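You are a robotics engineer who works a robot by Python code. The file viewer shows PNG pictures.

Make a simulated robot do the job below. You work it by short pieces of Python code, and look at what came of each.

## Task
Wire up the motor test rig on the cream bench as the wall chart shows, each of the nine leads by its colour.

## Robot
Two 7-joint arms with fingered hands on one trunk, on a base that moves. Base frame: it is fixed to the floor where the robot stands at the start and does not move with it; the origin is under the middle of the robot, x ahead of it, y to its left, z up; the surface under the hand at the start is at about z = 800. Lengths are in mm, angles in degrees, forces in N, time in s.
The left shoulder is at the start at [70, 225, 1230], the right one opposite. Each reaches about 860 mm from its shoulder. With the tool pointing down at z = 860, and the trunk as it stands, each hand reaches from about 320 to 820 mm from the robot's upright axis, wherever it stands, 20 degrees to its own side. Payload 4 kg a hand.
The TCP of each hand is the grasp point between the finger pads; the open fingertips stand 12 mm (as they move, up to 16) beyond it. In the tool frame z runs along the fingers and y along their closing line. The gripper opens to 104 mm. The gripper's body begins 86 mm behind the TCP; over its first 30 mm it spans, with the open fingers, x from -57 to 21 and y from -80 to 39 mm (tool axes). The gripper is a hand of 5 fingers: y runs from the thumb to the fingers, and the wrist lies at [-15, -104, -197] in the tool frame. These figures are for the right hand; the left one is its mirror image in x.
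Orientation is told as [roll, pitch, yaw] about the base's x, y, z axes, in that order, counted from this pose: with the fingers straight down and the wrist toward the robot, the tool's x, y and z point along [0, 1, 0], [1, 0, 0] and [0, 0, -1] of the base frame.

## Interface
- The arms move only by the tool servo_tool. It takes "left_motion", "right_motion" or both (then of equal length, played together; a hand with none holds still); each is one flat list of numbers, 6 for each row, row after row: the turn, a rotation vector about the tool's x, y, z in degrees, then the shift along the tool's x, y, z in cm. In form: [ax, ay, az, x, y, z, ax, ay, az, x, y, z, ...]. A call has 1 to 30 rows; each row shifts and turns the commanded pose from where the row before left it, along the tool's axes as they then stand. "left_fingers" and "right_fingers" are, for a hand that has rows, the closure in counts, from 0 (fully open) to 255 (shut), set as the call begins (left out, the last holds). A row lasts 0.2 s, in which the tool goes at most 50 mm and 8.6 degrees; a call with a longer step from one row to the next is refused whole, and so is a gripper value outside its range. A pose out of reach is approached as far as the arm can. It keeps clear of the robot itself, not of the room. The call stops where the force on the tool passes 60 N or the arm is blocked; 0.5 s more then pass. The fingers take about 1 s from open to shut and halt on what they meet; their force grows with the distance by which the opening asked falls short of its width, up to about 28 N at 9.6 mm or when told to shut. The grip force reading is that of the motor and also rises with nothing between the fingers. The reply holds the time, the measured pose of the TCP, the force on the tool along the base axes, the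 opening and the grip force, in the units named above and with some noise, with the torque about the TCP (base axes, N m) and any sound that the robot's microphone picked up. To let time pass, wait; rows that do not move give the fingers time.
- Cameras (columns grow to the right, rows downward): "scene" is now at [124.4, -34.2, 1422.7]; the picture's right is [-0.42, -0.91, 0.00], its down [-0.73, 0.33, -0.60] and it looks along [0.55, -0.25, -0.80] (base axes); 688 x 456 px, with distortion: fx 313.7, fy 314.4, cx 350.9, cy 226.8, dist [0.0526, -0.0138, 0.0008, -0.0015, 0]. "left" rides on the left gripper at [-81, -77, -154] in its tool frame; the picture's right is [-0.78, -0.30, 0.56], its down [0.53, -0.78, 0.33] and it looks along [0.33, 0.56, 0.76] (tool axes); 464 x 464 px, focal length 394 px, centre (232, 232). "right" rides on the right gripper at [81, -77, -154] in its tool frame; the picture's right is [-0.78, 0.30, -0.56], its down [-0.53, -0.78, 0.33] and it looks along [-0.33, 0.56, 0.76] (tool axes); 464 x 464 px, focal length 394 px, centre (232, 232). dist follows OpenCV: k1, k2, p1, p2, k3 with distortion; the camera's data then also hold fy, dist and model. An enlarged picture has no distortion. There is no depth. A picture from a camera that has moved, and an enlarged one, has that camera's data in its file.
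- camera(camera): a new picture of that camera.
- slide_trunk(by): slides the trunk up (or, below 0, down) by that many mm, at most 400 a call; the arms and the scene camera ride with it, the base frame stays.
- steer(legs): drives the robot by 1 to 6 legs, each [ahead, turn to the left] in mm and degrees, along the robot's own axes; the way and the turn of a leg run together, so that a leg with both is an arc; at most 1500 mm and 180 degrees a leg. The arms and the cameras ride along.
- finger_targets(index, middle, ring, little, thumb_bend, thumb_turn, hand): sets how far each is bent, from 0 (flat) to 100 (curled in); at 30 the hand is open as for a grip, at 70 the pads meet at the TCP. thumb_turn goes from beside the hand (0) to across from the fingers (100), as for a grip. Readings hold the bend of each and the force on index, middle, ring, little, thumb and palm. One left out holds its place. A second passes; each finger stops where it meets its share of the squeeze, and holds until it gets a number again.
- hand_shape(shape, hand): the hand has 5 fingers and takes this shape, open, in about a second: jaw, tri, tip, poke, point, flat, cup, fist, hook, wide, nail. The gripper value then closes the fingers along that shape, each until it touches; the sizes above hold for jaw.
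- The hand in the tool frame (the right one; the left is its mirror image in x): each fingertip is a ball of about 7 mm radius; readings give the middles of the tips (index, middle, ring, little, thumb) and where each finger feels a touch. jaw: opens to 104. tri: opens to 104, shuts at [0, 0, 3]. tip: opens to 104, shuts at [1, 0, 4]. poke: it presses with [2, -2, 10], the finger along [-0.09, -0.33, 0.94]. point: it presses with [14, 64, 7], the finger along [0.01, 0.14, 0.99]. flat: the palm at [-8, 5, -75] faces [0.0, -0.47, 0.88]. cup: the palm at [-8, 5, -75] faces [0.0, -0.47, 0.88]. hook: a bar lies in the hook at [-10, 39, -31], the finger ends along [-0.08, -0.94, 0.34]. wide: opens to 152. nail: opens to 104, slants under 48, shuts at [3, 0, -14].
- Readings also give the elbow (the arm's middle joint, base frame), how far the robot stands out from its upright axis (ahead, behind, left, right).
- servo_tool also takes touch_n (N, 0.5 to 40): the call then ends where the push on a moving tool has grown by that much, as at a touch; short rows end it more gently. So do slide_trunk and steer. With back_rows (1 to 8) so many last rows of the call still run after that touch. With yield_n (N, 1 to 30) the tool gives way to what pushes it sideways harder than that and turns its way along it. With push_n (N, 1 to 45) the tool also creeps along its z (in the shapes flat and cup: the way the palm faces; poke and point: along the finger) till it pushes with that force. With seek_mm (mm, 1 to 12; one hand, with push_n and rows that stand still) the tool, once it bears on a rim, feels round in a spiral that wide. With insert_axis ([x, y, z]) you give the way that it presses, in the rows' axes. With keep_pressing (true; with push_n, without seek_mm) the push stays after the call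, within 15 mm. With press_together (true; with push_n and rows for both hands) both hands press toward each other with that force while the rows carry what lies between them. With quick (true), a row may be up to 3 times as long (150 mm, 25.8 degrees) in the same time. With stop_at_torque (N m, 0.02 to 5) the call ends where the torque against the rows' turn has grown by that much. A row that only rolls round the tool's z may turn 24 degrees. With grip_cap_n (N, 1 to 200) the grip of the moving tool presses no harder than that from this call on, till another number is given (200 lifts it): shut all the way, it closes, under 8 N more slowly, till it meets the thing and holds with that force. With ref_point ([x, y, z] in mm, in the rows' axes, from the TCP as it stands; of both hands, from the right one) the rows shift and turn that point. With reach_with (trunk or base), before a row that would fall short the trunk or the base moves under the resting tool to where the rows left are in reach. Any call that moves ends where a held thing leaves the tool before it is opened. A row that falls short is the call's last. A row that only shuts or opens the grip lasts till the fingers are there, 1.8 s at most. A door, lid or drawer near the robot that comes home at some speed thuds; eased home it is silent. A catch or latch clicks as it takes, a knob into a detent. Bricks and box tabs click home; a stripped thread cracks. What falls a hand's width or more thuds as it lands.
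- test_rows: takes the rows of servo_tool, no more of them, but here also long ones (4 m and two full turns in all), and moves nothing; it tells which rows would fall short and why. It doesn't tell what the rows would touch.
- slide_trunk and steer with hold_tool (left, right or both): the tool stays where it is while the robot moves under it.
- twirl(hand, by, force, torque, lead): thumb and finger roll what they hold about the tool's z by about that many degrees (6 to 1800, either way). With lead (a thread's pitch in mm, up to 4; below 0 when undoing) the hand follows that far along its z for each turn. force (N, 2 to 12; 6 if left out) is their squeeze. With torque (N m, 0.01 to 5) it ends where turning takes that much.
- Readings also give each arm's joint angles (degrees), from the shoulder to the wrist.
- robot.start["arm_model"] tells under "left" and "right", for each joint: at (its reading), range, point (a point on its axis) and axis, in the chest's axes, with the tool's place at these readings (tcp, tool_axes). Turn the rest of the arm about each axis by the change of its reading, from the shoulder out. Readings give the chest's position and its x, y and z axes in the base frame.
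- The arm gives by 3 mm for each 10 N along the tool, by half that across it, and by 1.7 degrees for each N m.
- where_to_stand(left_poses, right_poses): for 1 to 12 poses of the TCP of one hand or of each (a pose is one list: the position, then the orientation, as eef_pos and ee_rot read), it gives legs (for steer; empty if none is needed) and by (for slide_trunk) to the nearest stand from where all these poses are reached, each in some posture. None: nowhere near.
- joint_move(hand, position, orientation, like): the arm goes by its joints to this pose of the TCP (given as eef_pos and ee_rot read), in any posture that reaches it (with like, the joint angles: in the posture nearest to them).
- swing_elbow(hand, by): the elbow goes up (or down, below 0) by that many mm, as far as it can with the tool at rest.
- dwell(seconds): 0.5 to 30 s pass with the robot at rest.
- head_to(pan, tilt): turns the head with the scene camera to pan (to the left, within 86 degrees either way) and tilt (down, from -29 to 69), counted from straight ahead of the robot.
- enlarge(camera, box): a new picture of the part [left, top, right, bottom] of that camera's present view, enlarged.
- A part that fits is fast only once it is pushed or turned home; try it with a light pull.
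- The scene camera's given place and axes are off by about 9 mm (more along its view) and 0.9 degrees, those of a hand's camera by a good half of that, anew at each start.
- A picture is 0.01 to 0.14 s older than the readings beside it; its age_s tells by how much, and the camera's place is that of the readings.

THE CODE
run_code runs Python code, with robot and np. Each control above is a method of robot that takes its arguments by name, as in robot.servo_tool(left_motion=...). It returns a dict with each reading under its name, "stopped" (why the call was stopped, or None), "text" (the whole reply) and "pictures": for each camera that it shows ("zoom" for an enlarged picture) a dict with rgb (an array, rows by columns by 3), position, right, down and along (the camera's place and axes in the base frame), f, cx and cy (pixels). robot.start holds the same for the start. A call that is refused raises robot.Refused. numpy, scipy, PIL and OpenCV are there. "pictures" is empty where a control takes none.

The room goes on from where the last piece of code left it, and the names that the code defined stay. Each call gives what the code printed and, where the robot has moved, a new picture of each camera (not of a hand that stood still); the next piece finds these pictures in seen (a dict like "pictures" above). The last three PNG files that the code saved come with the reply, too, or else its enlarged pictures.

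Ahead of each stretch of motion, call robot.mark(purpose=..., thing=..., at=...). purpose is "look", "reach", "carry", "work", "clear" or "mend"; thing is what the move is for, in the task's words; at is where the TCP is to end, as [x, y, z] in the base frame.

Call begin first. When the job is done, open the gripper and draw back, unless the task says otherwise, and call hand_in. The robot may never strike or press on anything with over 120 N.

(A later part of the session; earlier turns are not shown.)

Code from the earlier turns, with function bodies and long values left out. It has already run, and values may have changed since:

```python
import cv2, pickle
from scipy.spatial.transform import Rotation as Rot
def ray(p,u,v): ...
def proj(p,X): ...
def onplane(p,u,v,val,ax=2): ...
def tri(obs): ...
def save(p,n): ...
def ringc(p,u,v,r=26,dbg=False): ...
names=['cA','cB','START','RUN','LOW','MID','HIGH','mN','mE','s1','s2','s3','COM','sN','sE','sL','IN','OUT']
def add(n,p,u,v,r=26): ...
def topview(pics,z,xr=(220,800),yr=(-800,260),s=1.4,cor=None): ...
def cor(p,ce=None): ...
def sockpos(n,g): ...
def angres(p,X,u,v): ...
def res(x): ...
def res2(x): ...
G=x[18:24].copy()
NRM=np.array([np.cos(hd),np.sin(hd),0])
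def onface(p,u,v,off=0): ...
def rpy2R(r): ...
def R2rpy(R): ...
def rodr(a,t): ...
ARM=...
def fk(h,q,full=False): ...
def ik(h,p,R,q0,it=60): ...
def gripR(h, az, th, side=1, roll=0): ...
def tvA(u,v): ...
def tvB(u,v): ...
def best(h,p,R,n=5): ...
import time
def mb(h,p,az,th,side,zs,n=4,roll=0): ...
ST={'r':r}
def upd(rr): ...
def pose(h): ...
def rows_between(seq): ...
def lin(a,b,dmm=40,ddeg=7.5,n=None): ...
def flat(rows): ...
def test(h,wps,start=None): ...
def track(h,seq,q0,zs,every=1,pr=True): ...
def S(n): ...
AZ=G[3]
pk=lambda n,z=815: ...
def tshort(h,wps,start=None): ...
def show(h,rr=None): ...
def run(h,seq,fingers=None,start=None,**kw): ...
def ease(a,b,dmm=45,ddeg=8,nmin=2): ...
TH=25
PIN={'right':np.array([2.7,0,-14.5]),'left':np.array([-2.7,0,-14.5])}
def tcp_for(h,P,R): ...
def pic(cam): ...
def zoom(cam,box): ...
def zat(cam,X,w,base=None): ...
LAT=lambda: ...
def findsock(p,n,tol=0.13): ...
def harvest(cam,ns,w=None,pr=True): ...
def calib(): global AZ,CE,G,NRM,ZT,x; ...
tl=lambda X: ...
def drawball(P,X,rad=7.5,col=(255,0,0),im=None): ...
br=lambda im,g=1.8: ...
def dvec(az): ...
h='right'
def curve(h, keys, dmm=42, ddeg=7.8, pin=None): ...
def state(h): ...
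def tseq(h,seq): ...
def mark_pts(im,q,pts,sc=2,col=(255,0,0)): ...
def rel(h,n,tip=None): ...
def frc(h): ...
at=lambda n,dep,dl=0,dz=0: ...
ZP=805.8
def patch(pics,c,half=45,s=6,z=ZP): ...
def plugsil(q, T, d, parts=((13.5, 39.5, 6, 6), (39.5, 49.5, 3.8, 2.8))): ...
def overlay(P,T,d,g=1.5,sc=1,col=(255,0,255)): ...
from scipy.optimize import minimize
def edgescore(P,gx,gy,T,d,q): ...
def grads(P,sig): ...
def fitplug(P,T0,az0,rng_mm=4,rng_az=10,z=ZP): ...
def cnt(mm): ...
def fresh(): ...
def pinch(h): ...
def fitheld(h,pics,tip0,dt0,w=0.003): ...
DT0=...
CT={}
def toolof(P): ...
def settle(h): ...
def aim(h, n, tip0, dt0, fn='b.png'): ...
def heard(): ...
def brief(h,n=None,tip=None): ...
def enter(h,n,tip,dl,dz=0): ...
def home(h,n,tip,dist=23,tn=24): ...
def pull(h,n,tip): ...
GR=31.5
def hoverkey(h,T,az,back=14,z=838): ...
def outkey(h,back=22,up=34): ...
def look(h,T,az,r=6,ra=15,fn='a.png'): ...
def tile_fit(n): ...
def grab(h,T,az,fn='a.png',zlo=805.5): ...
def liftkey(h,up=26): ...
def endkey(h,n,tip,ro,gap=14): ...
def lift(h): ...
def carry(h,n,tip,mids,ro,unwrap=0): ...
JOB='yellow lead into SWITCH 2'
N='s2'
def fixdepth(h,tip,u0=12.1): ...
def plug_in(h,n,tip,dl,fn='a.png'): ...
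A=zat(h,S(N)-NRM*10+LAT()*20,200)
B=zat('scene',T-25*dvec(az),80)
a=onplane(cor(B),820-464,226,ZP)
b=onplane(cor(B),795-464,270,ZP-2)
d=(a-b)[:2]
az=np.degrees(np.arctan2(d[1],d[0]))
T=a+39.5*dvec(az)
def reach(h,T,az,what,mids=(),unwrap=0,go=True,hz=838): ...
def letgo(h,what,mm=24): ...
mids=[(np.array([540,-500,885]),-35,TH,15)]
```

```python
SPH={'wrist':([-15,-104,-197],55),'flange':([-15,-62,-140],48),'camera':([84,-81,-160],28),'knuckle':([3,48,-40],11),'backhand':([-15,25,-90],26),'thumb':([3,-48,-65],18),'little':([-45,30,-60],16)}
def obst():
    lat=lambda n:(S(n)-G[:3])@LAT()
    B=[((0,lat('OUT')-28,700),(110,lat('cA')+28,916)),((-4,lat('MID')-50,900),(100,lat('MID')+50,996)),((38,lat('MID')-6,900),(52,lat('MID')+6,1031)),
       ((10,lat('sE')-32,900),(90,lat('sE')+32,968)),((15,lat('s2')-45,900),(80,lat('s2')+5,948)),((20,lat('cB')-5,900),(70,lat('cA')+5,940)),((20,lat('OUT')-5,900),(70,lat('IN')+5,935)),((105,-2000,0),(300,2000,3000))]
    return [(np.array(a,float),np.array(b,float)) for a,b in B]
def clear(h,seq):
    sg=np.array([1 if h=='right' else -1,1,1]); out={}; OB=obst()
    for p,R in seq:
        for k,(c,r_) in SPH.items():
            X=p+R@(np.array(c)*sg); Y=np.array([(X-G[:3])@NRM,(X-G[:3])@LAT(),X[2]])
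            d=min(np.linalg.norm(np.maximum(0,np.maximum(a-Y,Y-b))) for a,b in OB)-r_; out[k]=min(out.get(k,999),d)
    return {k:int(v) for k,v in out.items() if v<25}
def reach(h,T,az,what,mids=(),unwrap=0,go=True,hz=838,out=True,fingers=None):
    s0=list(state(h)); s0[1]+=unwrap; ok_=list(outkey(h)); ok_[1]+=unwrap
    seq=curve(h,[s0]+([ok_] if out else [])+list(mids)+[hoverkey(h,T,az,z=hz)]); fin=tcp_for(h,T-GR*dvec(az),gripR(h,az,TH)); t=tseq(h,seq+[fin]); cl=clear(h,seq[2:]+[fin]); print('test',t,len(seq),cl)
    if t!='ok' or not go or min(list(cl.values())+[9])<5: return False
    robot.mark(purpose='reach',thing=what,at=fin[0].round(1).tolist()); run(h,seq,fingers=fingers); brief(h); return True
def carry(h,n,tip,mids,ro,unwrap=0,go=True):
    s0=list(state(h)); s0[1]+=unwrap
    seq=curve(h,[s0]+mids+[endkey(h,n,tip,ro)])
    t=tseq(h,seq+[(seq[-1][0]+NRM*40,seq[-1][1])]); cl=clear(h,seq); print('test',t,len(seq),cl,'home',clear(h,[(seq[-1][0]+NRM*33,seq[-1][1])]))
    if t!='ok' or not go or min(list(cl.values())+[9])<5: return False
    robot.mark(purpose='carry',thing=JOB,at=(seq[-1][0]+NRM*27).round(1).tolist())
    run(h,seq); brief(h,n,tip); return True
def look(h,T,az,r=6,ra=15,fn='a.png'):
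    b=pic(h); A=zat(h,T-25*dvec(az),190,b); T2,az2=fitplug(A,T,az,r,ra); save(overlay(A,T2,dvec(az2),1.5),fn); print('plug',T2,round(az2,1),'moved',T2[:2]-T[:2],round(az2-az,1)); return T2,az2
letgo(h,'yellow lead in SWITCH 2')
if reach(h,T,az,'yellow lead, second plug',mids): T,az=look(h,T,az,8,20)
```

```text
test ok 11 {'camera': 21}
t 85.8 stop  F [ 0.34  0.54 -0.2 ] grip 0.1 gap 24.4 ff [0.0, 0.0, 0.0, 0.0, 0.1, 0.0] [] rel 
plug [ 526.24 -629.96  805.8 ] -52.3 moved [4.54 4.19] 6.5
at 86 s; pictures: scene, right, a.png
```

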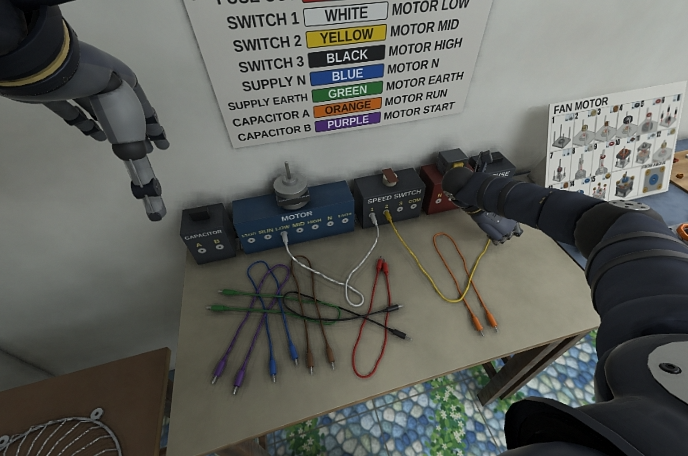

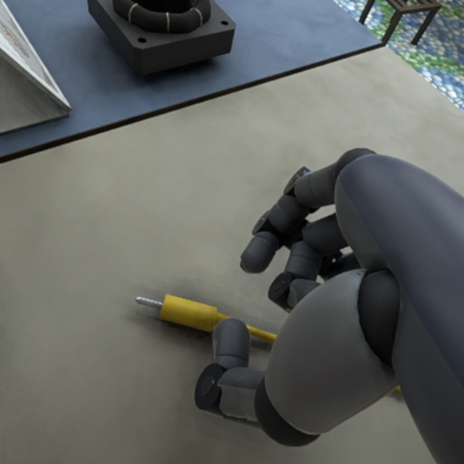

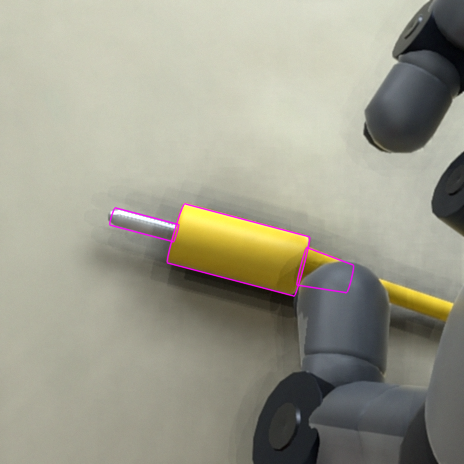

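```python
GR=33
def grab(h,T,az,fn='a.png',zlo=805.0,zmid=815):
    Rg=gripR(h,az,TH); P=T-GR*dvec(az); p,R=pose(h)
    a=tcp_for(h,[P[0],P[1],zmid],Rg); b=tcp_for(h,[P[0],P[1],zlo],Rg)
    run(h,lin((p,R),a,10,4)); 
    run(h,lin(a,b,2.5),start=a,touch_n=2.5); brief(h); p,R=pose(h); print('pinch at',p+R@PIN[h],'want',P)
    pinch(h); brief(h)
    p,R=pose(h); A=zat(h,p+R@PIN[h],190); p,R=toolof(A)
    T2,az2=fitplug(A,T,az,4,10); tip=R.T@(T2-p); dt=R.T@dvec(az2); sg=1 if h=='right' else -1
    print('tip in hand',tip,dt,'u',round(sg*tip[0]*0.4226-tip[2]*0.9063,1))
    save(overlay(A,T2,dvec(az2),1.5),fn); return tip,dt
def aim(h,n,tip0,dt0,fn='b.png'):
    p,R=pose(h); A=zat(h,p+R@(tip0-8*dt0),170); pc,Rc=toolof(A); keep=ST['r']
    ST['r']=dict(keep); ST['r'][h+'_eef_pos']=pc.tolist(); ST['r'][h+'_ee_rot']=R2rpy(Rc).tolist()
    tip,dt,v=fitheld(h,[A],tip0,dt0); tip=fixdepth(h,tip); rc=rel(h,n,tip); ST['r']=keep; rr=rel(h,n,tip)
    f=findsock(A,n,0.25); dl=None; 
    if f is not None:
        X=onplane(cor(A),*f[0],G[2])-S(n); dl=np.array([X@NRM,X@LAT()])
    im=overlay(A,pc+Rc@tip,Rc@dt,1.5,1.3); mark_pts(im,cor(A),[S(n)-NRM*k for k in (0,5,10,15)],1.3,(0,255,0)); save(im,fn)
    # sideways: from the picture alone; height: mostly from the arm's reading
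    err=np.array([rr[0],rc[1]-(dl[1] if dl is not None else 0.5),0.75*rr[2]+0.25*(rc[2]+0.8)])
    dw=Rc@dt; ang=np.degrees([dw@LAT(),dw[2]])
    print('tip',tip,'rel cam',rc,'rel read',rr,'socket off',dl,'err',err,'plug yaw,pitch',ang)
    return tip,dt,err
def enter(h,n,tip,err):
    p,R=pose(h); at=lambda dep:(p+NRM*(dep-err[0])-LAT()*err[1]-[0,0,err[2]],R)
    robot.mark(purpose='work',thing=JOB,at=at(15)[0].round(1).tolist())
    run(h,lin((p,R),at(-5),4)+lin(at(-5),at(8),2.2),touch_n=4,fingers=255); brief(h,n,tip)
    return rel(h,n,tip)[0]
JOB='yellow lead into MOTOR MID'; N='MID'
TIP,DT=grab(h,T,az)
if ST['r'][h+'_finger_gap']>5:
    robot.mark(purpose='carry',thing=JOB,at=(S(N)-NRM*10-[0,0,12]).round(1).tolist()); lift(h)
    if carry(h,N,TIP,[(np.array([505,-520,900]),-25,TH,12),(np.array([560,-250,920]),AZ,TH,22)],25):
        TIP,DT,err=aim(h,N,TIP,DT)
```

```text
t 88.4 stop stopped in row 4 (right hand): the force on the tool changed F [ 0.02 -0.2   0.3 ] grip 0.0 gap 24.4 ff [0.2, 0.0, 0.0, 0.0, 0.4, 0.0] [] rel 
pinch at [ 507.86 -604.1   808.84] want [ 506.06 -603.85  805.8 ]
t 90.1 stop  F [1.25 0.54 3.2 ] grip 4.6 gap 6.2 ff [5.7, 0.1, 0.0, 0.1, 4.6, 0.1] [] rel 
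tip in hand [31.28 -3.52  0.16] [ 0.91 -0.    0.42] u 13.1
t 91.1 stop  F [-0.28  0.67 -0.7 ] grip 12.7 gap 5.3 ff [10.0, 0.1, 0.1, 0.1, 10.0, 0.1] [] rel 
test ok 17 {'camera': 20} home {'camera': 9, 'knuckle': 12, 'thumb': 12}
t 94.9 stop  F [-0.1  -0.01  0.2 ] grip 12.6 gap 3.3 ff [16.3, 0.1, 0.0, 0.0, 16.7, 0.0] [] rel [-11.89  -0.51  -0.37]
tip [31.09 -1.13  1.15] rel cam [-13.74  -1.53  -4.31] rel read [-11.64  -2.28  -2.26] socket off [-0.76  1.15] err [-11.64  -2.68  -2.57] plug yaw,pitch [-4.02  0.58]
at 95 s; pictures: scene, right, a.png, b.png
```

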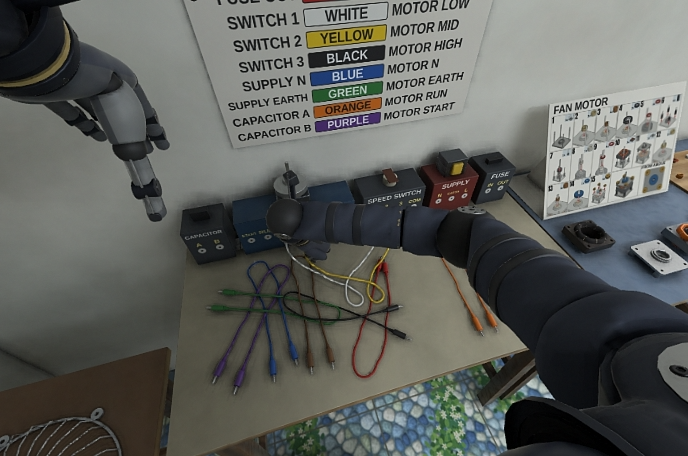

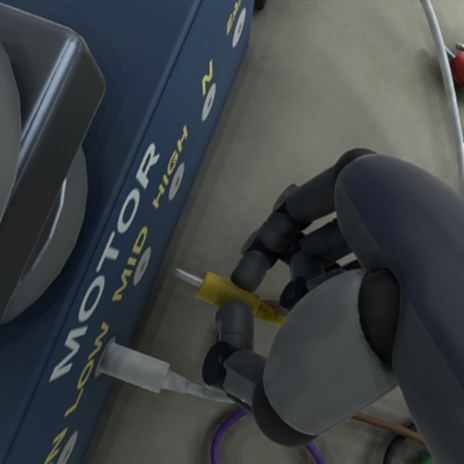

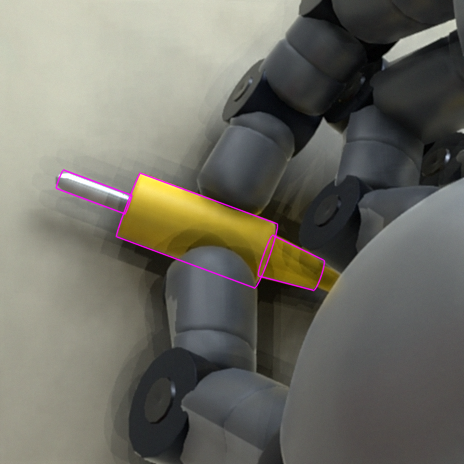

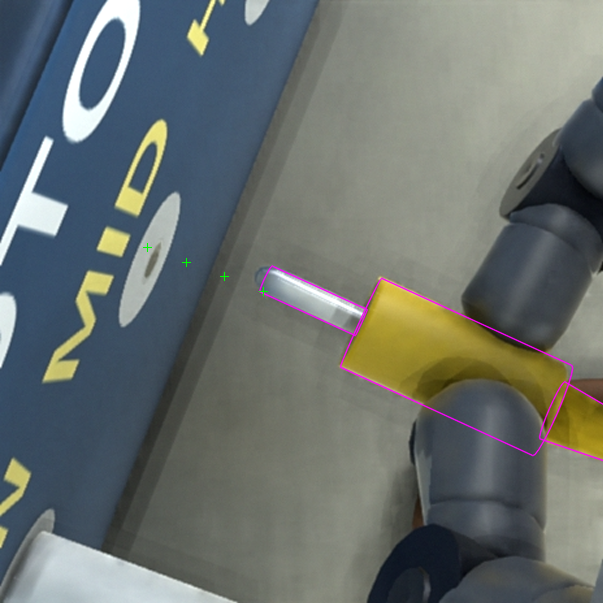

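```python
print(ST['r'][h+'_fingertips'],ST['r'].get(h+'_touch'))
p,R=pose(h); A=zat(h,p+R@(TIP-22*DT),135); pc,Rc=toolof(A)
save(np.hstack([cv2.resize(br(A['rgb'],1.5),None,fx=1.5,fy=1.5,interpolation=cv2.INTER_CUBIC),overlay(A,pc+Rc@TIP,Rc@DT,1.5,1.5)]),'a.png')
B=zat('scene',p+R@(TIP-40*DT),50); save(overlay(B,p+R@TIP,R@DT,1.5,1),'b.png')
```

```text
[[3.8, 7.9, -12.7], [-8.4, -2.2, -59.4], [-24.9, -3.4, -66.5], [-37.3, -5.0, -71.4], [5.1, -11.4, -14.5]] [[4.3, 2.9, -10.8], None, None, None, [3.9, -7.7, -12.3]]
at 95 s; pictures: a.png, b.png
```

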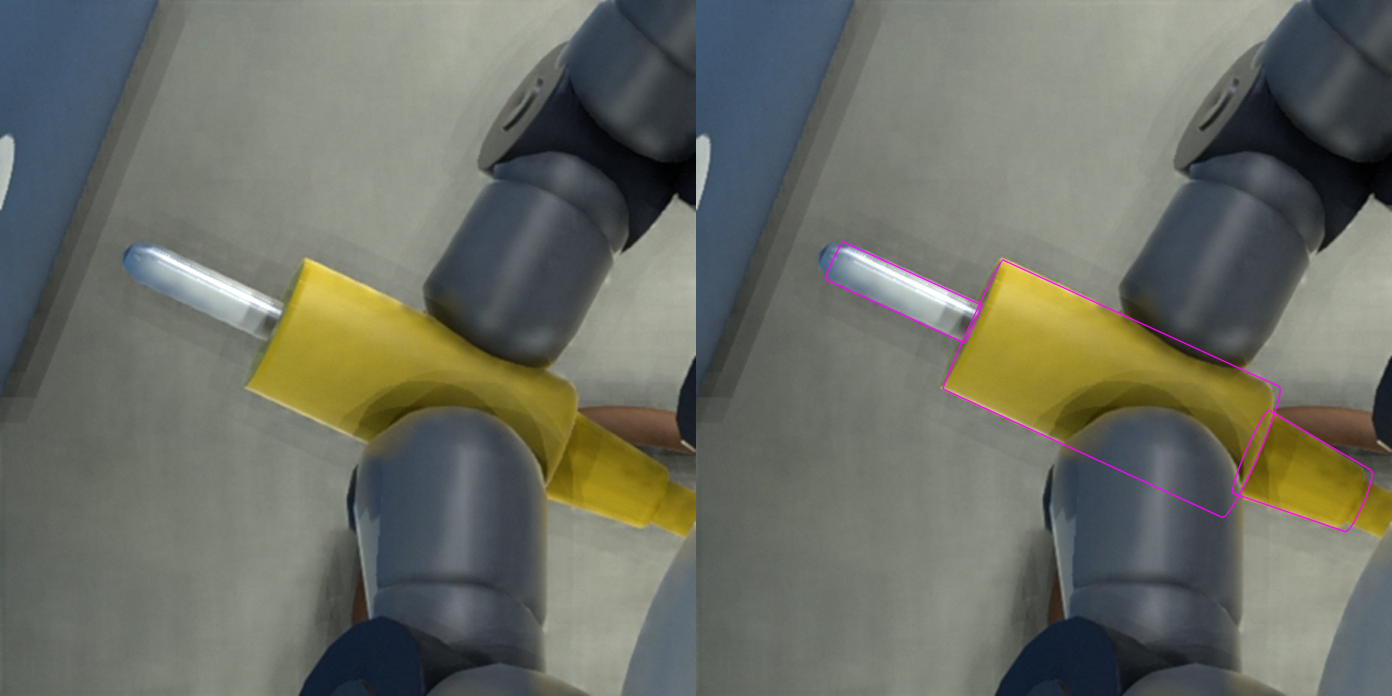

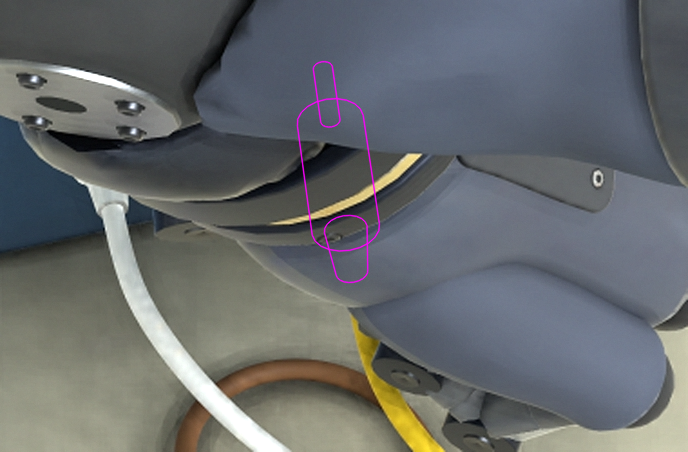

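```python
def faceview(h,tip,dt,fn='a.png'):
    p,R=pose(h); A=zat(h,p+R@(tip-14*dt),78); pc,Rc=toolof(A); q=cor(A)
    F=pc+Rc@(tip-13.5*dt); d=Rc@dt; vw=F-q['position']; vw/=np.linalg.norm(vw); e=np.cross(vw,d); e/=np.linalg.norm(e); a=np.cross(e,vw)
    s=np.arange(-4,4,1/90.); t=np.arange(-8,8,1/35.); SS,TT=np.meshgrid(s,t)
    uv=proj(q,(F+SS[...,None]*a+TT[...,None]*e).reshape(-1,3)).astype(np.float32)
    im=cv2.remap(A['rgb'],uv[:,0].reshape(SS.shape),uv[:,1].reshape(SS.shape),cv2.INTER_CUBIC).astype(float)
    lo,hi=np.percentile(im,1),np.percentile(im,97); im=np.clip((im-lo)/(hi-lo),0,1)**0.8*255; im=np.ascontiguousarray(im.astype(np.uint8))
    for k in range(-4,5): cv2.line(im,(int((k+4)*90),0),(int((k+4)*90),14),(255,0,0),1)
    d0=Rc@DT0[h]; print('face angle if level (+ = face seen): %.1f deg; 90 px = 1 mm, pin to the right; minor axis px per deg: %.1f'%(-np.degrees(np.arcsin(vw@d0)),12*np.radians(1)*90))
    save(im,fn); return im
_=faceview(h,TIP,DT)
```

```text
face angle if level (+ = face seen): -2.6 deg; 90 px = 1 mm, pin to the right; minor axis px per deg: 18.8
at 95 s; pictures: a.png
```

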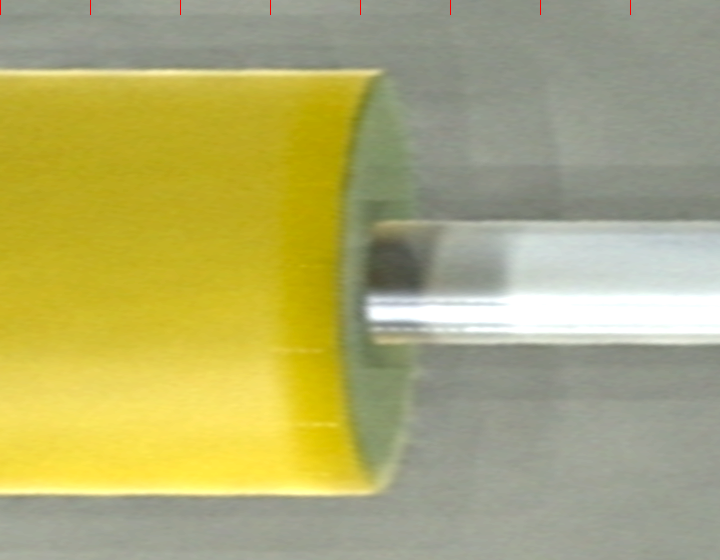

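```python
def enter2(h,n,tip,err,yaw,pitch,L=33):
    # err: the tip's offset; once the tip is in the mouth the hand moves onto the socket's axis
    p,R=pose(h); base=lambda dep:p+NRM*(dep-err[0])-LAT()*err[1]-[0,0,err[2]]
    st=LAT()*L*np.sin(np.radians(yaw))+np.array([0,0,L*np.sin(np.radians(pitch))])
    robot.mark(purpose='work',thing=JOB,at=(base(15)+st).round(1).tolist())
    a,b,c=(base(-5),R),(base(3.0),R),(base(8.5)+st,R)
    run(h,lin((p,R),a,4)+lin(a,b,2.2)+lin(b,c,2.2),touch_n=5,fingers=255); brief(h,n,tip)
    return rel(h,n,tip)[0]
e=np.array([err[0],err[1],2.8])
dep=enter2(h,N,TIP,e,-4,6.9)
A=zat(h,S(N)-NRM*12,130); save(overlay(A,S(N)+NRM*(dep-1.5),NRM,1.5,1.4),'a.png')
```

```text
t 97.3 stop stopped in row 10 (right hand): the force on the tool change F [-1.96  0.38  0.  ] grip 23.1 gap 3.9 ff [20.0, 0.0, 0.1, 0.1, 19.5, 0.0] [] rel [-0.55  0.17 -3.87]
at 97 s; pictures: scene, right, a.png
```

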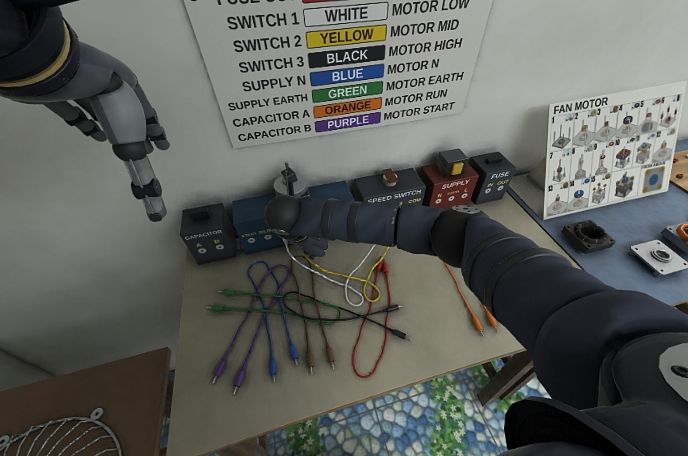

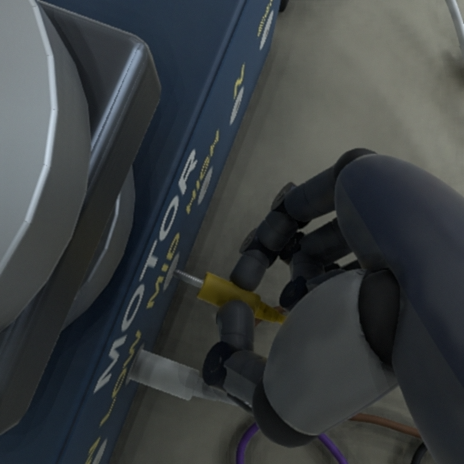

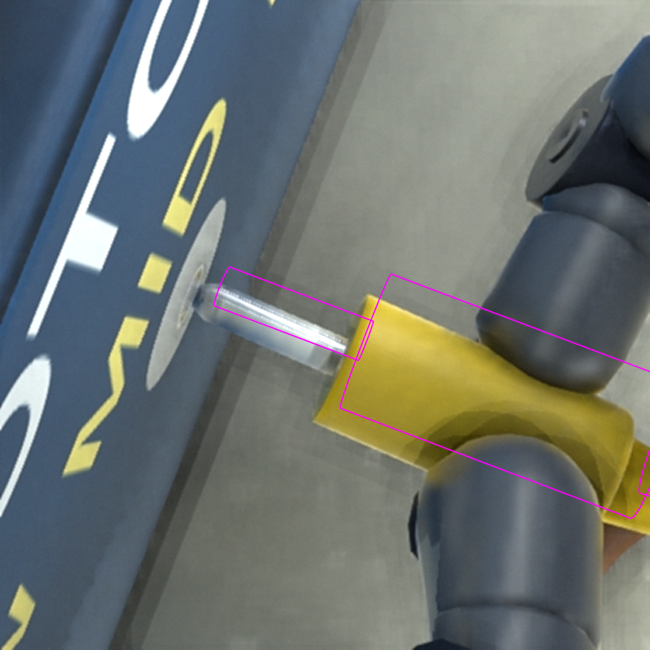

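```python
show(h)
A=zat(h,S(N)-NRM*3,78); q=cor(A); f=findsock(A,N,0.4); print(f, proj(q,[S(N),S(N)+[0,0,8.5],S(N)-[0,0,8.5],S(N)-NRM]))
im=A['rgb'][132:332,112:312]; save(cv2.resize(br(im,1.7),None,fx=4.5,fy=4.5,interpolation=cv2.INTER_CUBIC),'b.png')
_=faceview(h,TIP,DT)
```

```text
t 97.3 stop: stopped in row 10 (right hand): the force on the tool changed by as much as was asked; the commanded pose now lies on the row's line, as far along as the tool got | {'eef_pos': [642.4, -108.6, 834.0], 'ee_rot': [25.1, 24.9, -96.4], 'ft_force': [-1.9, 0.6, 0.0], 'ft_torque': [-0.01, -0.01, 0.03], 'finger_gap': 3.9, 'grip_force': 23.1, 'bend': [75.0, 100.0, 100.0, 100.0, 50.0, 100.0], 'finger forces': [20.0, 0.0, 0.1, 0.1, 19.5, 0.0], 'fingertips': [[3.8, 7.9, -12.7], [-8.4, -2.2, -59.4], [-24.9, -3.4, -66.5], [-36.1, -6.2, -69.7], [3.2, -11.3, -15.3]], 'touch': [[5.1, 3.6, -10.2], None, None, None, [4.8, -8.4, -10.9]], 'joint angles': [60.6, 18.2, -78.5, 72.5, -141.6, 85.8, -15.1], 'elbow': [349.2, -309.0, 1075.9]}
  >> right joints allow a turn about the tool's z of: [250.0, -60.0]
  >> stopped in row 10 (right hand): the force on the tool changed by as much as was asked; the commanded pose now lies on the row's line, as far along as the tool got
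None [[194.54 214.52]
 [179.36 208.15]
 [208.25 220.28]
 [207.67 219.49]]
face angle if level (+ = face seen): -2.6 deg; 90 px = 1 mm, pin to the right; minor axis px per deg: 18.8
at 97 s; pictures: b.png, a.png
```

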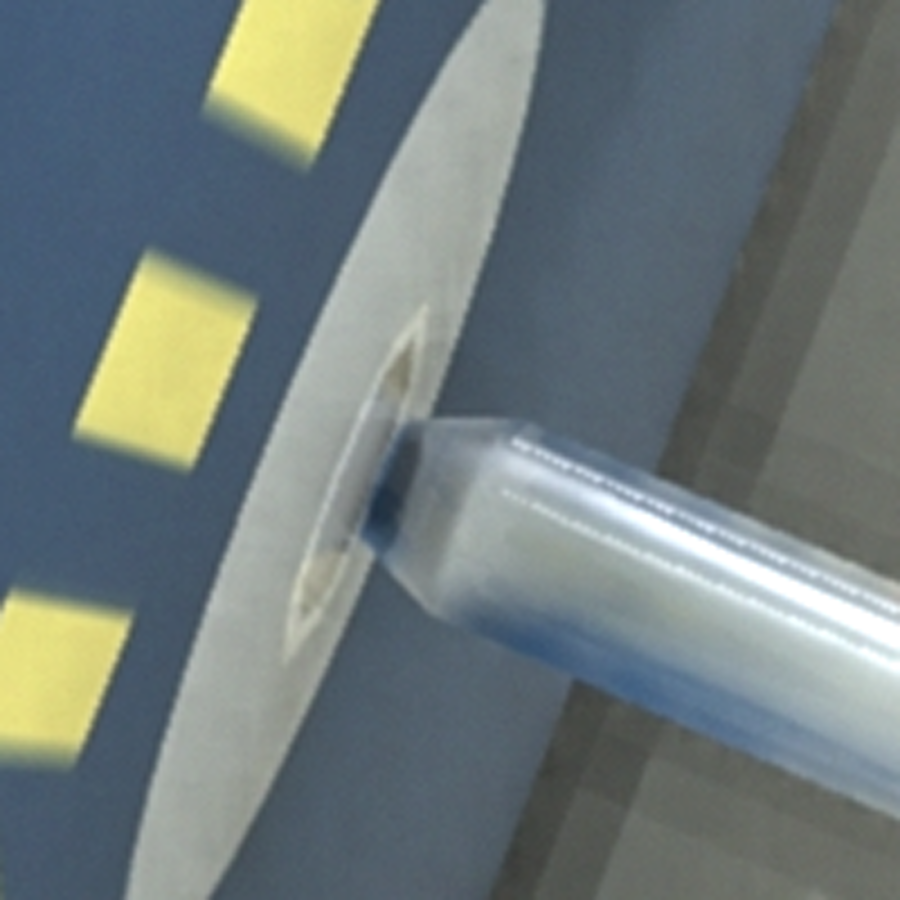

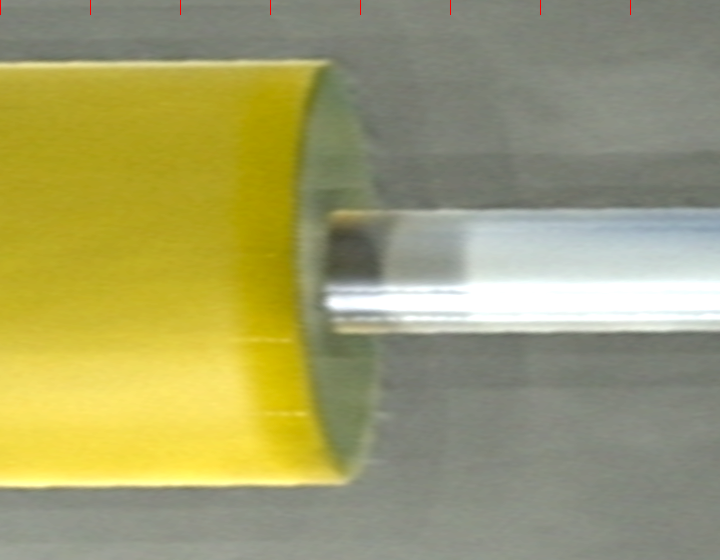

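```python
SPHL=dict(SPH); 
def camfrom(hh,p,R):
    t,Rt=CT[hh]; Rc=R@Rt; return dict(position=p+R@t,right=Rc[:,0],down=Rc[:,1],along=Rc[:,2],f=393.9,cx=232,cy=232)
res_=[]; pl,Rl=pose('left'); tgs=np.array([S(n) for n in ('LOW','MID','HIGH','mE','s3','sN','OUT')])
for C in ([600,290,1060],[570,270,1050],[620,320,1070]):
  for yaw in range(-120,-30,10):
    for ro in range(-40,41,10):
      for pt in range(-50,11,10):
        R_=rpy2R([ro,pt,yaw]); p_=np.array(C)-R_@CT['left'][0]; q=camfrom('left',p_,R_)
        if ((tgs-q['position'])@q['along']).min()<50: continue
        uv=proj(q,tgs); mg=np.minimum(np.minimum(uv,464-uv).min(1),np.maximum(uv[:,0]-290,140-uv[:,1])).min()
        if mg<25: continue
        cl=min(list(clear('left',[(p_,R_)]).values())+[25])
        tipsW=p_+np.array([[0,60,3],[45,60,-10],[0,-60,3]])@R_.T; dface=((G[:3]-tipsW)@NRM); 
        if cl<25 or (np.minimum(dface,99)[tipsW[:,2]<950]<35).any() or dface.min()<-60: continue
        res_.append((np.degrees(Rot.from_matrix(Rl.T@R_).magnitude()),C,[ro,pt,yaw],p_,mg))
res_.sort(key=lambda a:a[0])
for a in res_[:8]:
    q,e,mg=ik('left',a[3]-[0,0,1230],rpy2R(a[2]),ARM['left']['at'])
    print(round(a[0]),a[1],a[2],a[3],round(a[4]),tshort('left',[(a[3],rpy2R(a[2]))]),np.round(q),round(e))
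```

```text
74 [570, 270, 1050] [-20, -30, -60] [667.38 147.89 937.85] 45 ok [ 58.  23. -38.  37. 113. -75. -70.] 0
77 [600, 290, 1060] [-40, -30, -50] [669.53 148.4  950.06] 28 row 1: the arm is stretched; short by 8.0 mm and 2.0 [ 66.  15. -34.  11. 115. -86. -69.] 8
77 [620, 320, 1070] [-40, -30, -50] [689.53 178.4  960.06] 50 row 1: the arm is stretched; short by 23.0 mm and 4.0 [ 70.  16. -38.  13. 118. -89. -72.] 54
78 [570, 270, 1050] [-10, -30, -70] [671.66 146.22 943.65] 39 ok [ 60.  23. -41.  37. 113. -76. -78.] 0
79 [620, 320, 1070] [-30, -30, -60] [691.2  181.98 956.65] 45 row 1: the arm is stretched; short by 25.0 mm and 5.0 [ 63.  26. -45.  32. 123. -81. -68.] 41
79 [570, 270, 1050] [-20, -40, -60] [675.94 133.06 966.37] 27 ok [ 56.  19. -24.  36. 110. -78. -75.] 0
83 [600, 290, 1060] [-40, -40, -50] [680.3  135.56 978.33] 47 row 1: the arm is stretched; short by 9.0 mm and 2.0 [ 66.  14. -28.  12. 118. -87. -74.] 10
83 [570, 270, 1050] [-10, -40, -70] [677.2  131.02 971.5 ] 52 ok [ 57.  19. -26.  36. 109. -79. -81.] 0
at 97 s; pictures: scene
```

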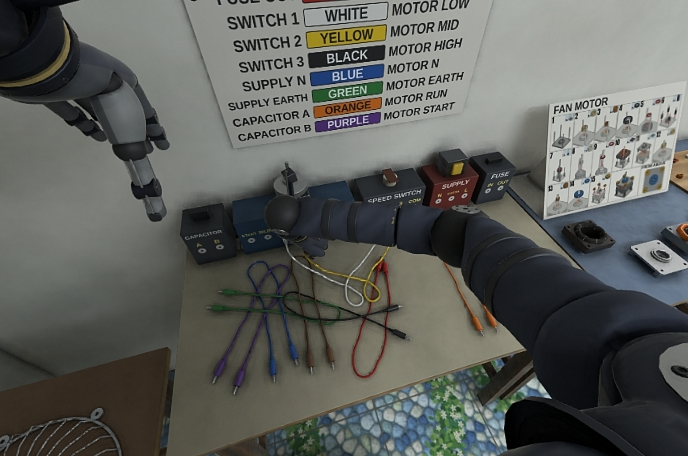

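```python
R_=rpy2R([-25,-28,-60]); p_=np.array([555,370,1070])-R_@CT['left'][0]
print(p_,proj(camfrom('left',p_,R_),tgs).round(),clear('left',[(p_,R_)]))
seq=ease(pose('left'),(p_,R_)); t=tseq('left',seq); print(t,len(seq))
if t=='ok':
    robot.mark(purpose='look',thing='height of the pin at the sockets, seen from the side',at=p_.round(1).tolist())
    run('left',seq); show('left'); brief(h,N,TIP)
    C=zat('left',S(N)-NRM*12,78); save(cv2.resize(br(C['rgb'],1.6),None,fx=2,fy=2,interpolation=cv2.INTER_CUBIC),'a.png')
    harvest('left',names,78)
```

```text
[637.46 243.17 951.33] [[309. 191.]
 [317. 176.]
 [324. 163.]
 [337. 141.]
 [356. 109.]
 [366.  91.]
 [380.  67.]] {}
ok 12
t 100.4 stop: None | {'eef_pos': [635.4, 242.4, 949.8], 'ee_rot': [-25.3, -28.0, -59.8], 'ft_force': [0.2, 0.6, -0.4], 'ft_torque': [0.01, 0.04, 0.04], 'finger_gap': 103.6, 'grip_force': 0.1, 'bend': [30.0, 30.0, 30.0, 30.0, 30.0, 97.0], 'finger forces': [0.0, 0.0, 0.1, 0.0, 0.0, 0.0], 'fingertips': [[-5.7, 58.1, 3.1], [11.1, 58.8, 4.2], [27.5, 59.6, -1.1], [43.4, 57.4, -19.1], [0.8, -59.2, 2.0]], 'joint angles': [64.4, 31.5, -56.1, 28.0, 132.4, -85.4, -75.4], 'elbow': [336.7, 386.2, 1117.1]}
  >> left joints allow a turn about the tool's z of: [0.0, -180.0]
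t 100.4 stop  F [-3.5 -1.1 -0.4] grip 28.0 gap 3.5 ff [23.5, 0.0, 0.1, 0.0, 22.6, 0.0] [] rel [-0.45  1.11 -6.16]
left [('cA', 1.05, np.float64(2.7)), ('cB', 1.04, np.float64(2.7)), ('START', 1.04, np.float64(2.6)), ('RUN', 1.05, np.float64(2.6)), ('HIGH', 1.05, np.float64(2.5)), ('mN', 1.05, np.float64(2.5)), ('mE', 0.98, np.float64(2.5))]
at 100 s; pictures: scene, left, a.png
```

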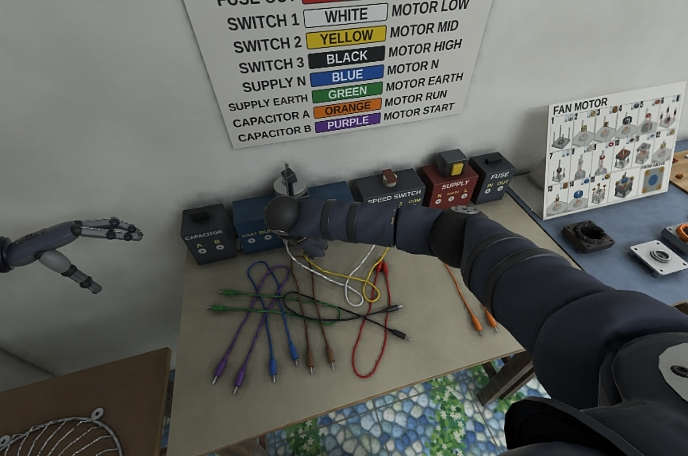

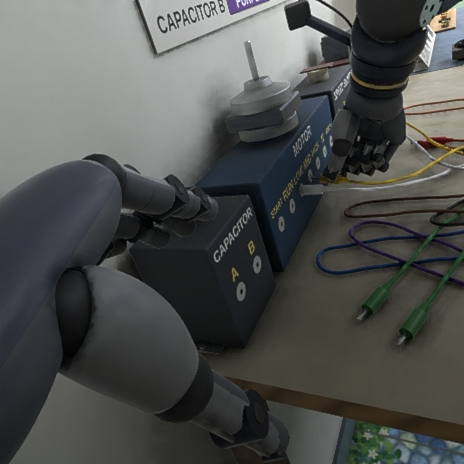

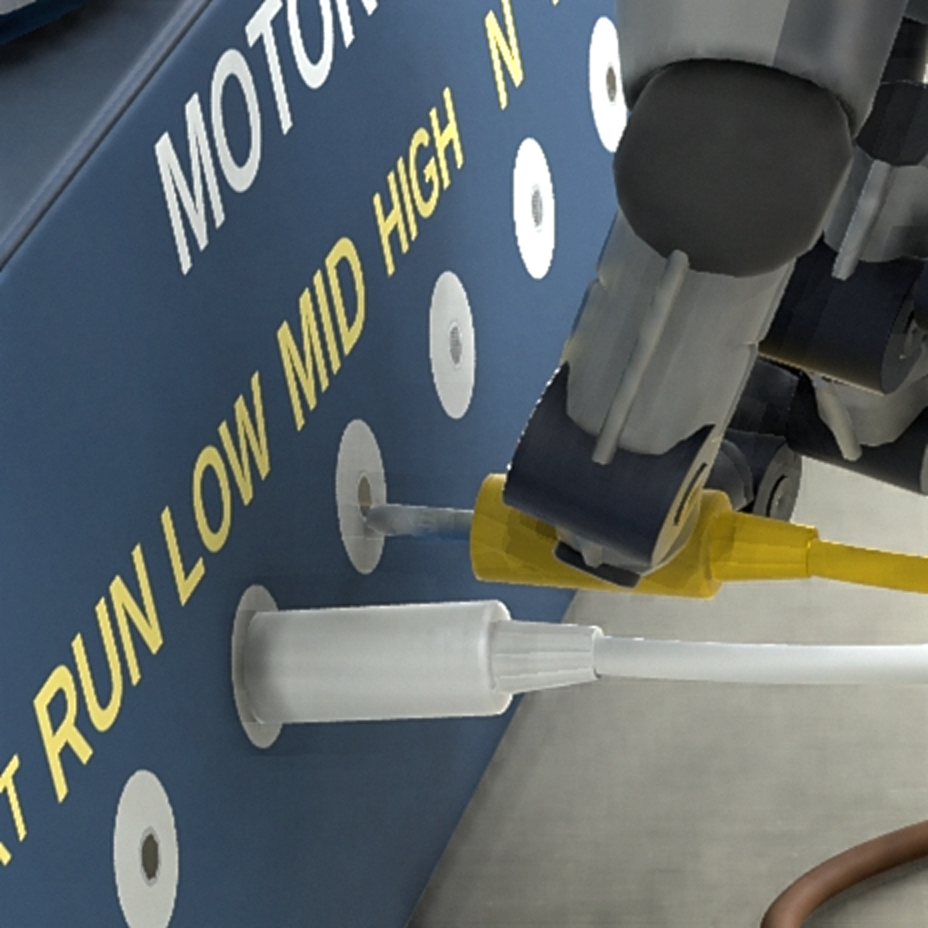

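```python
calib()
def anchor(P,n,tol=0.16):
    # shift the picture so that the model's socket rings near n fall on the seen ones
    q=cor(P); offs=[];ws=[]
    for m in names:
        dist=np.linalg.norm(S(m)-S(n))
        if dist>125: continue
        f=findsock(P,m,tol)
        if f is not None and f[2]<6: offs.append(f[0]-proj(q,S(m))[0]); ws.append((1 if abs(f[1]-1.045)<0.04 else 0.15)/(20+dist)**2)
    if not offs: print('  no ring in',P['cam']); return P
    o=np.average(offs,axis=0,weights=ws); Q=dict(P); Q['cx']=P['cx']+o[0]; Q['cy']=P['cy']+o[1]; return Q
def two(h,n,tip,side='left',fn='b.png',dt=None,sidew=78):
    p,R=pose(h); T0_=p+R@tip; d0=R@(DT0[h] if dt is None else dt)
    A=anchor(zat(h,0.5*(T0_-18*d0)+0.5*S(n),190),n); pics=[A]
    if side: pics.append(anchor(zat(side,0.5*(T0_-18*d0)+0.5*S(n),sidew),n))
    qs=[cor(P) for P in pics]; L=LAT(); Z=np.array([0,0,1.]); c0=T0_-30*d0; y0,p0=np.degrees([d0@L,d0[2]])
    def mk(v):
        d=NRM+np.tan(np.radians(y0+v[3]))*L+np.tan(np.radians(p0+v[4]))*Z; d/=np.linalg.norm(d)
        return c0+v[0]*NRM+v[1]*L+v[2]*Z+30*d,d
    GS={k:[grads(P,max(1.1,k*q['f']/((T0_-q['position'])@q['along']))) for P,q in zip(pics,qs)] for k in (0.9,0.45,0.2)}
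    def f(v,k):
        t,d=mk(v); return -sum(edgescore(P,*g,t,d,q) for P,g,q in zip(pics,GS[k],qs))+0.002*np.sum((v/[3,2,2,5,10])**2)
    starts=sorted([(f(np.array([0,0,dz,dy,dp]),0.9),0,0,dz,dy,dp) for dz in (-3,-1.5,0,1.5) for dp in (-6,0,6,12,18) for dy in (-5,0,5)])[:3]; outs=[]
    for s in starts:
        v=np.array(s[1:],float)
        for k in (0.9,0.45,0.2):
            o=minimize(f,v,args=(k,),method='Nelder-Mead',options=dict(initial_simplex=v+np.vstack([np.zeros(5),np.diag([1.3,1.3,1.3,3.5,3.5])*k]),xatol=.06,fatol=2e-4,maxfev=220)); v=o.x
        outs.append((o.fun,v))
    v=min(outs,key=lambda a:a[0])[1]; t,d=mk(v); e=t-S(n); err=np.array([e@NRM,e@L,e[2]]); yaw,pitch=y0+v[3],p0+v[4]
    ims=[]
    for P in pics:
        im=overlay(P,t,d,1.5,1.4); mark_pts(im,cor(P),[S(n)-NRM*k for k in (0,5,10,15)],1.4,(0,255,0)); ims.append(im)
    H=min(i.shape[0] for i in ims); save(np.hstack([i[:H] for i in ims]),fn)
    print('tip err',err,'yaw %.1f pitch %.1f'%(yaw,pitch),'shift',v[:3]); return err,yaw,pitch
t0=time.time(); err,yaw,pitch=two(h,N,TIP); print(time.time()-t0)
```

```text
[[  4.64  -1.35 -13.17   0.85   0.1    0.62]
 [  2.55  -2.16  -0.22  -0.34   0.45  -0.1 ]
 [  1.55   0.64   5.41  -0.66  -0.33  -0.18]]
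[698.09 116.68 847.99  -6.54  40.02  74.05 803.04] [0.39 0.32 0.69 0.05 0.03 0.1  2.19] rms 0.45 2.2
tip err [-0.56 -0.01 -2.51] yaw -3.5 pitch 8.0 shift [ 0.68  1.   -1.82]
11.186379432678223
at 100 s; pictures: b.png
```

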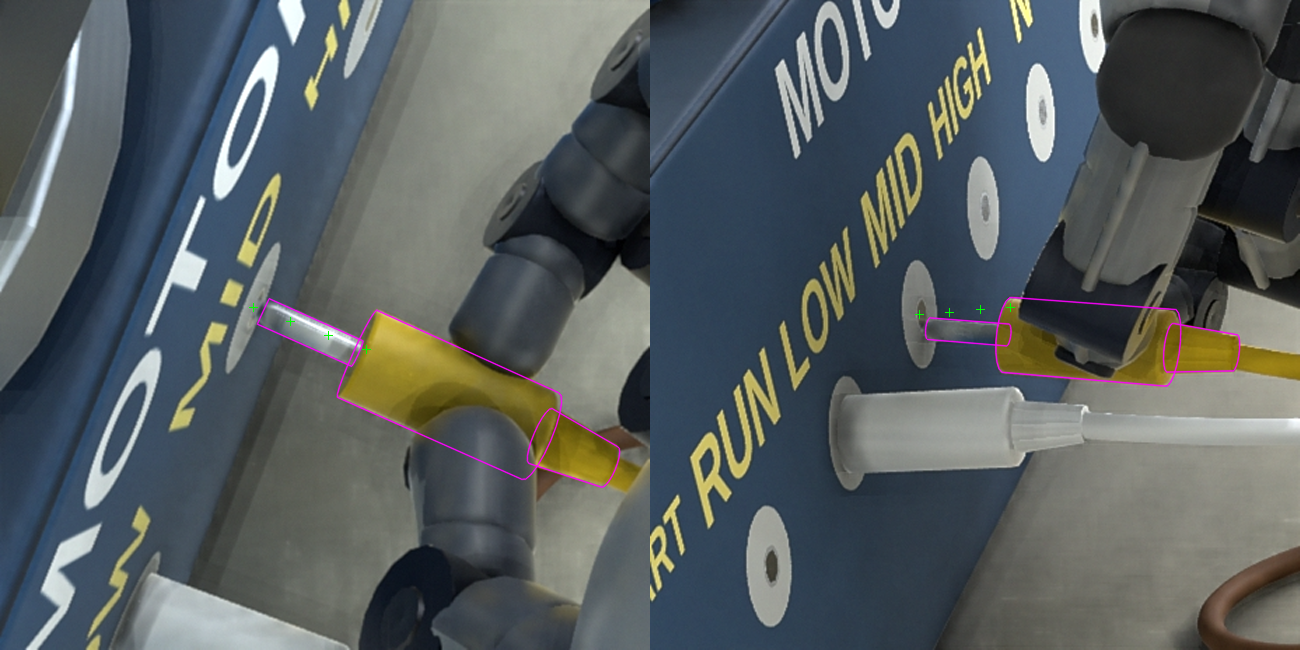

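```python
def enter2(h,n,tip,err,yaw,pitch,L=33,first=-4):
    p,R=pose(h); base=lambda dep:p+NRM*(dep-err[0])-LAT()*err[1]-[0,0,err[2]]
    st=LAT()*L*np.sin(np.radians(yaw))+np.array([0,0,L*np.sin(np.radians(pitch))])
    robot.mark(purpose='work',thing=JOB,at=(base(15)+st).round(1).tolist())
    a,b,c=(base(first),R),(base(4.0),R),(base(8)+0.6*st,R)
    run(h,lin((p,R),a,3.5)+lin(a,b,2)+lin(b,c,2),touch_n=5,fingers=255); brief(h,n,tip)
    moved=pose(h)[0]-p; dep=err[0]+moved@NRM; print('  depth',round(dep,1)); return dep,base(0)+st
def home2(h,n,tip,axis_p,dep,tn=25,to=29):
    p,R=pose(h); a=(axis_p+NRM*(dep+4),R); b=(axis_p+NRM*to,R)
    run(h,lin((p,R),a,2.5)+lin(a,b,3.5),touch_n=tn); brief(h,n,tip); return any('snap' in l for l in heard())
def both(h,n,fn='a.png'):
    ims=[zat(h,S(n)-NRM*15,150)['rgb'],zat('left' if h=='right' else 'right',S(n)-NRM*20,78)['rgb']]; save(cv2.resize(br(np.hstack(ims),1.5),None,fx=1.25,fy=1.25,interpolation=cv2.INTER_CUBIC),fn)
dep,axp=enter2(h,N,TIP,err,yaw,pitch,first=-3.5)
if dep>2.5:
    ok=home2(h,N,TIP,axp,dep)
    if ok: pull(h,N,TIP)
both(h,N)
```

```text
t 102.4 stop stopped in row 8 (right hand): the force on the tool changed F [-0.38  0.66  0.8 ] grip 23.7 gap 4.2 ff [20.7, 0.0, 0.0, 0.0, 21.6, 0.0] [] rel [ 2.87  2.15 -0.74]
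  depth 3.2
t 104.7 stop  F [-21.47  -1.46   2.  ] grip 27.4 gap 4.0 ff [29.2, 0.0, 0.0, 0.0, 29.5, 0.1] ['heard: snap'] rel [18.89 -0.79  2.59]
t 106.1 stop  F [3.21 0.97 3.1 ] grip 27.8 gap 3.3 ff [24.9, 0.1, 0.0, 0.1, 27.7, 0.1] [] rel [16.98 -2.3   1.72]
at 106 s; pictures: scene, right, a.png
```

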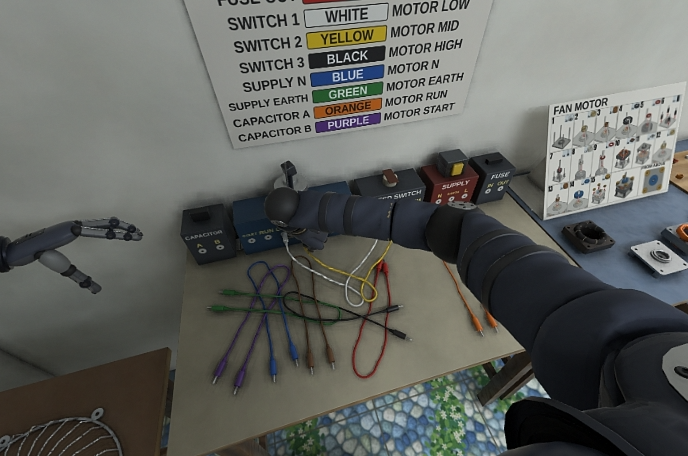

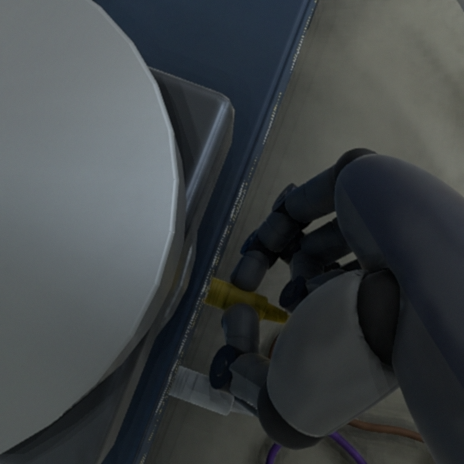

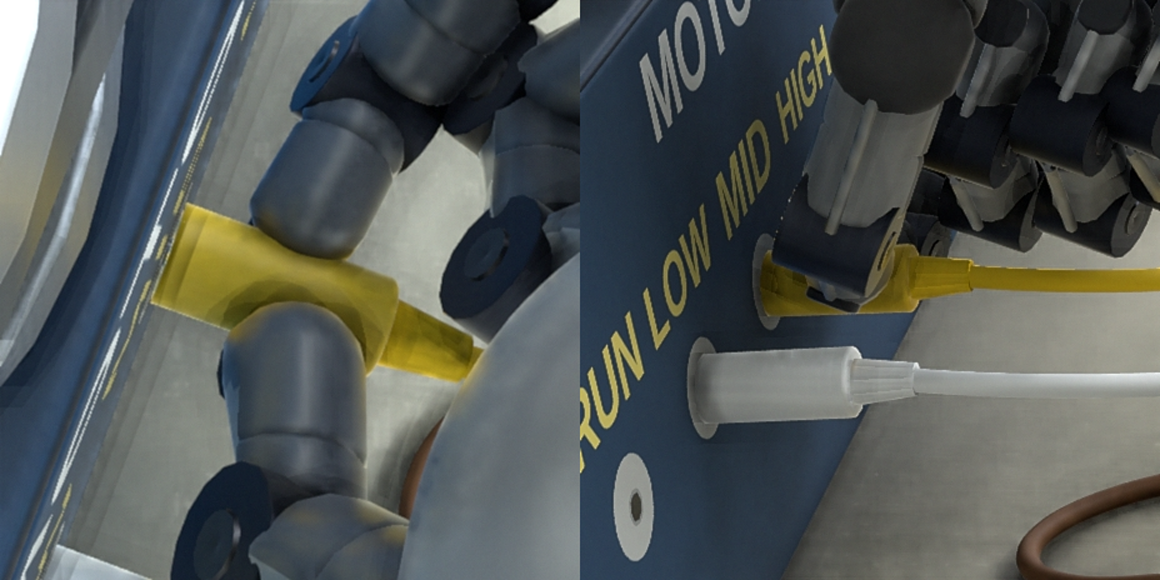

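```python
def tiles(xr,yr,w=114):
    b=pic('scene'); uv=proj(cor(b),[[xx,yy,ZP] for xx in xr for yy in yr]); lo=np.maximum(uv.min(0),0); hi=np.minimum(uv.max(0),[688,456]); hh=w*456/688; out=[b]
    for v in np.arange(lo[1],hi[1],hh-8):
        for u in np.arange(lo[0],hi[0],w-8):
            u0=min(u,688-w); v0=min(v,456-hh); out.append(zoom('scene',[u0,v0,u0+w,v0+hh]))
    return out
def top(xr,yr,s=2.4,fn='a.png',g=1.45):
    tl_=tiles(xr,yr); im=np.ascontiguousarray(br(topview(tl_,ZP-2,xr,yr,s,cor),g))
    for X in range(int(np.ceil(xr[0]/50))*50,xr[1],50):
        v=int((xr[1]-X)*s); cv2.line(im,(0,v),(12,v),(255,0,0),1); cv2.putText(im,str(X),(14,v+4),0,0.4,(255,0,0),1)
    for Y in range(int(np.ceil(yr[0]/50))*50,yr[1],50):
        u=int((yr[1]-Y)*s); cv2.line(im,(u,im.shape[0]-12),(u,im.shape[0]),(255,0,0),1); cv2.putText(im,str(Y),(u-14,im.shape[0]-15),0,0.4,(255,0,0),1)
    save(im,fn); global TV; TV=lambda u,v:np.array([xr[1]-v/s,yr[1]-u/s,ZP]); return tl_
tl_=top((260,680),(-400,170))
```

```text
at 106 s; pictures: a.png
```

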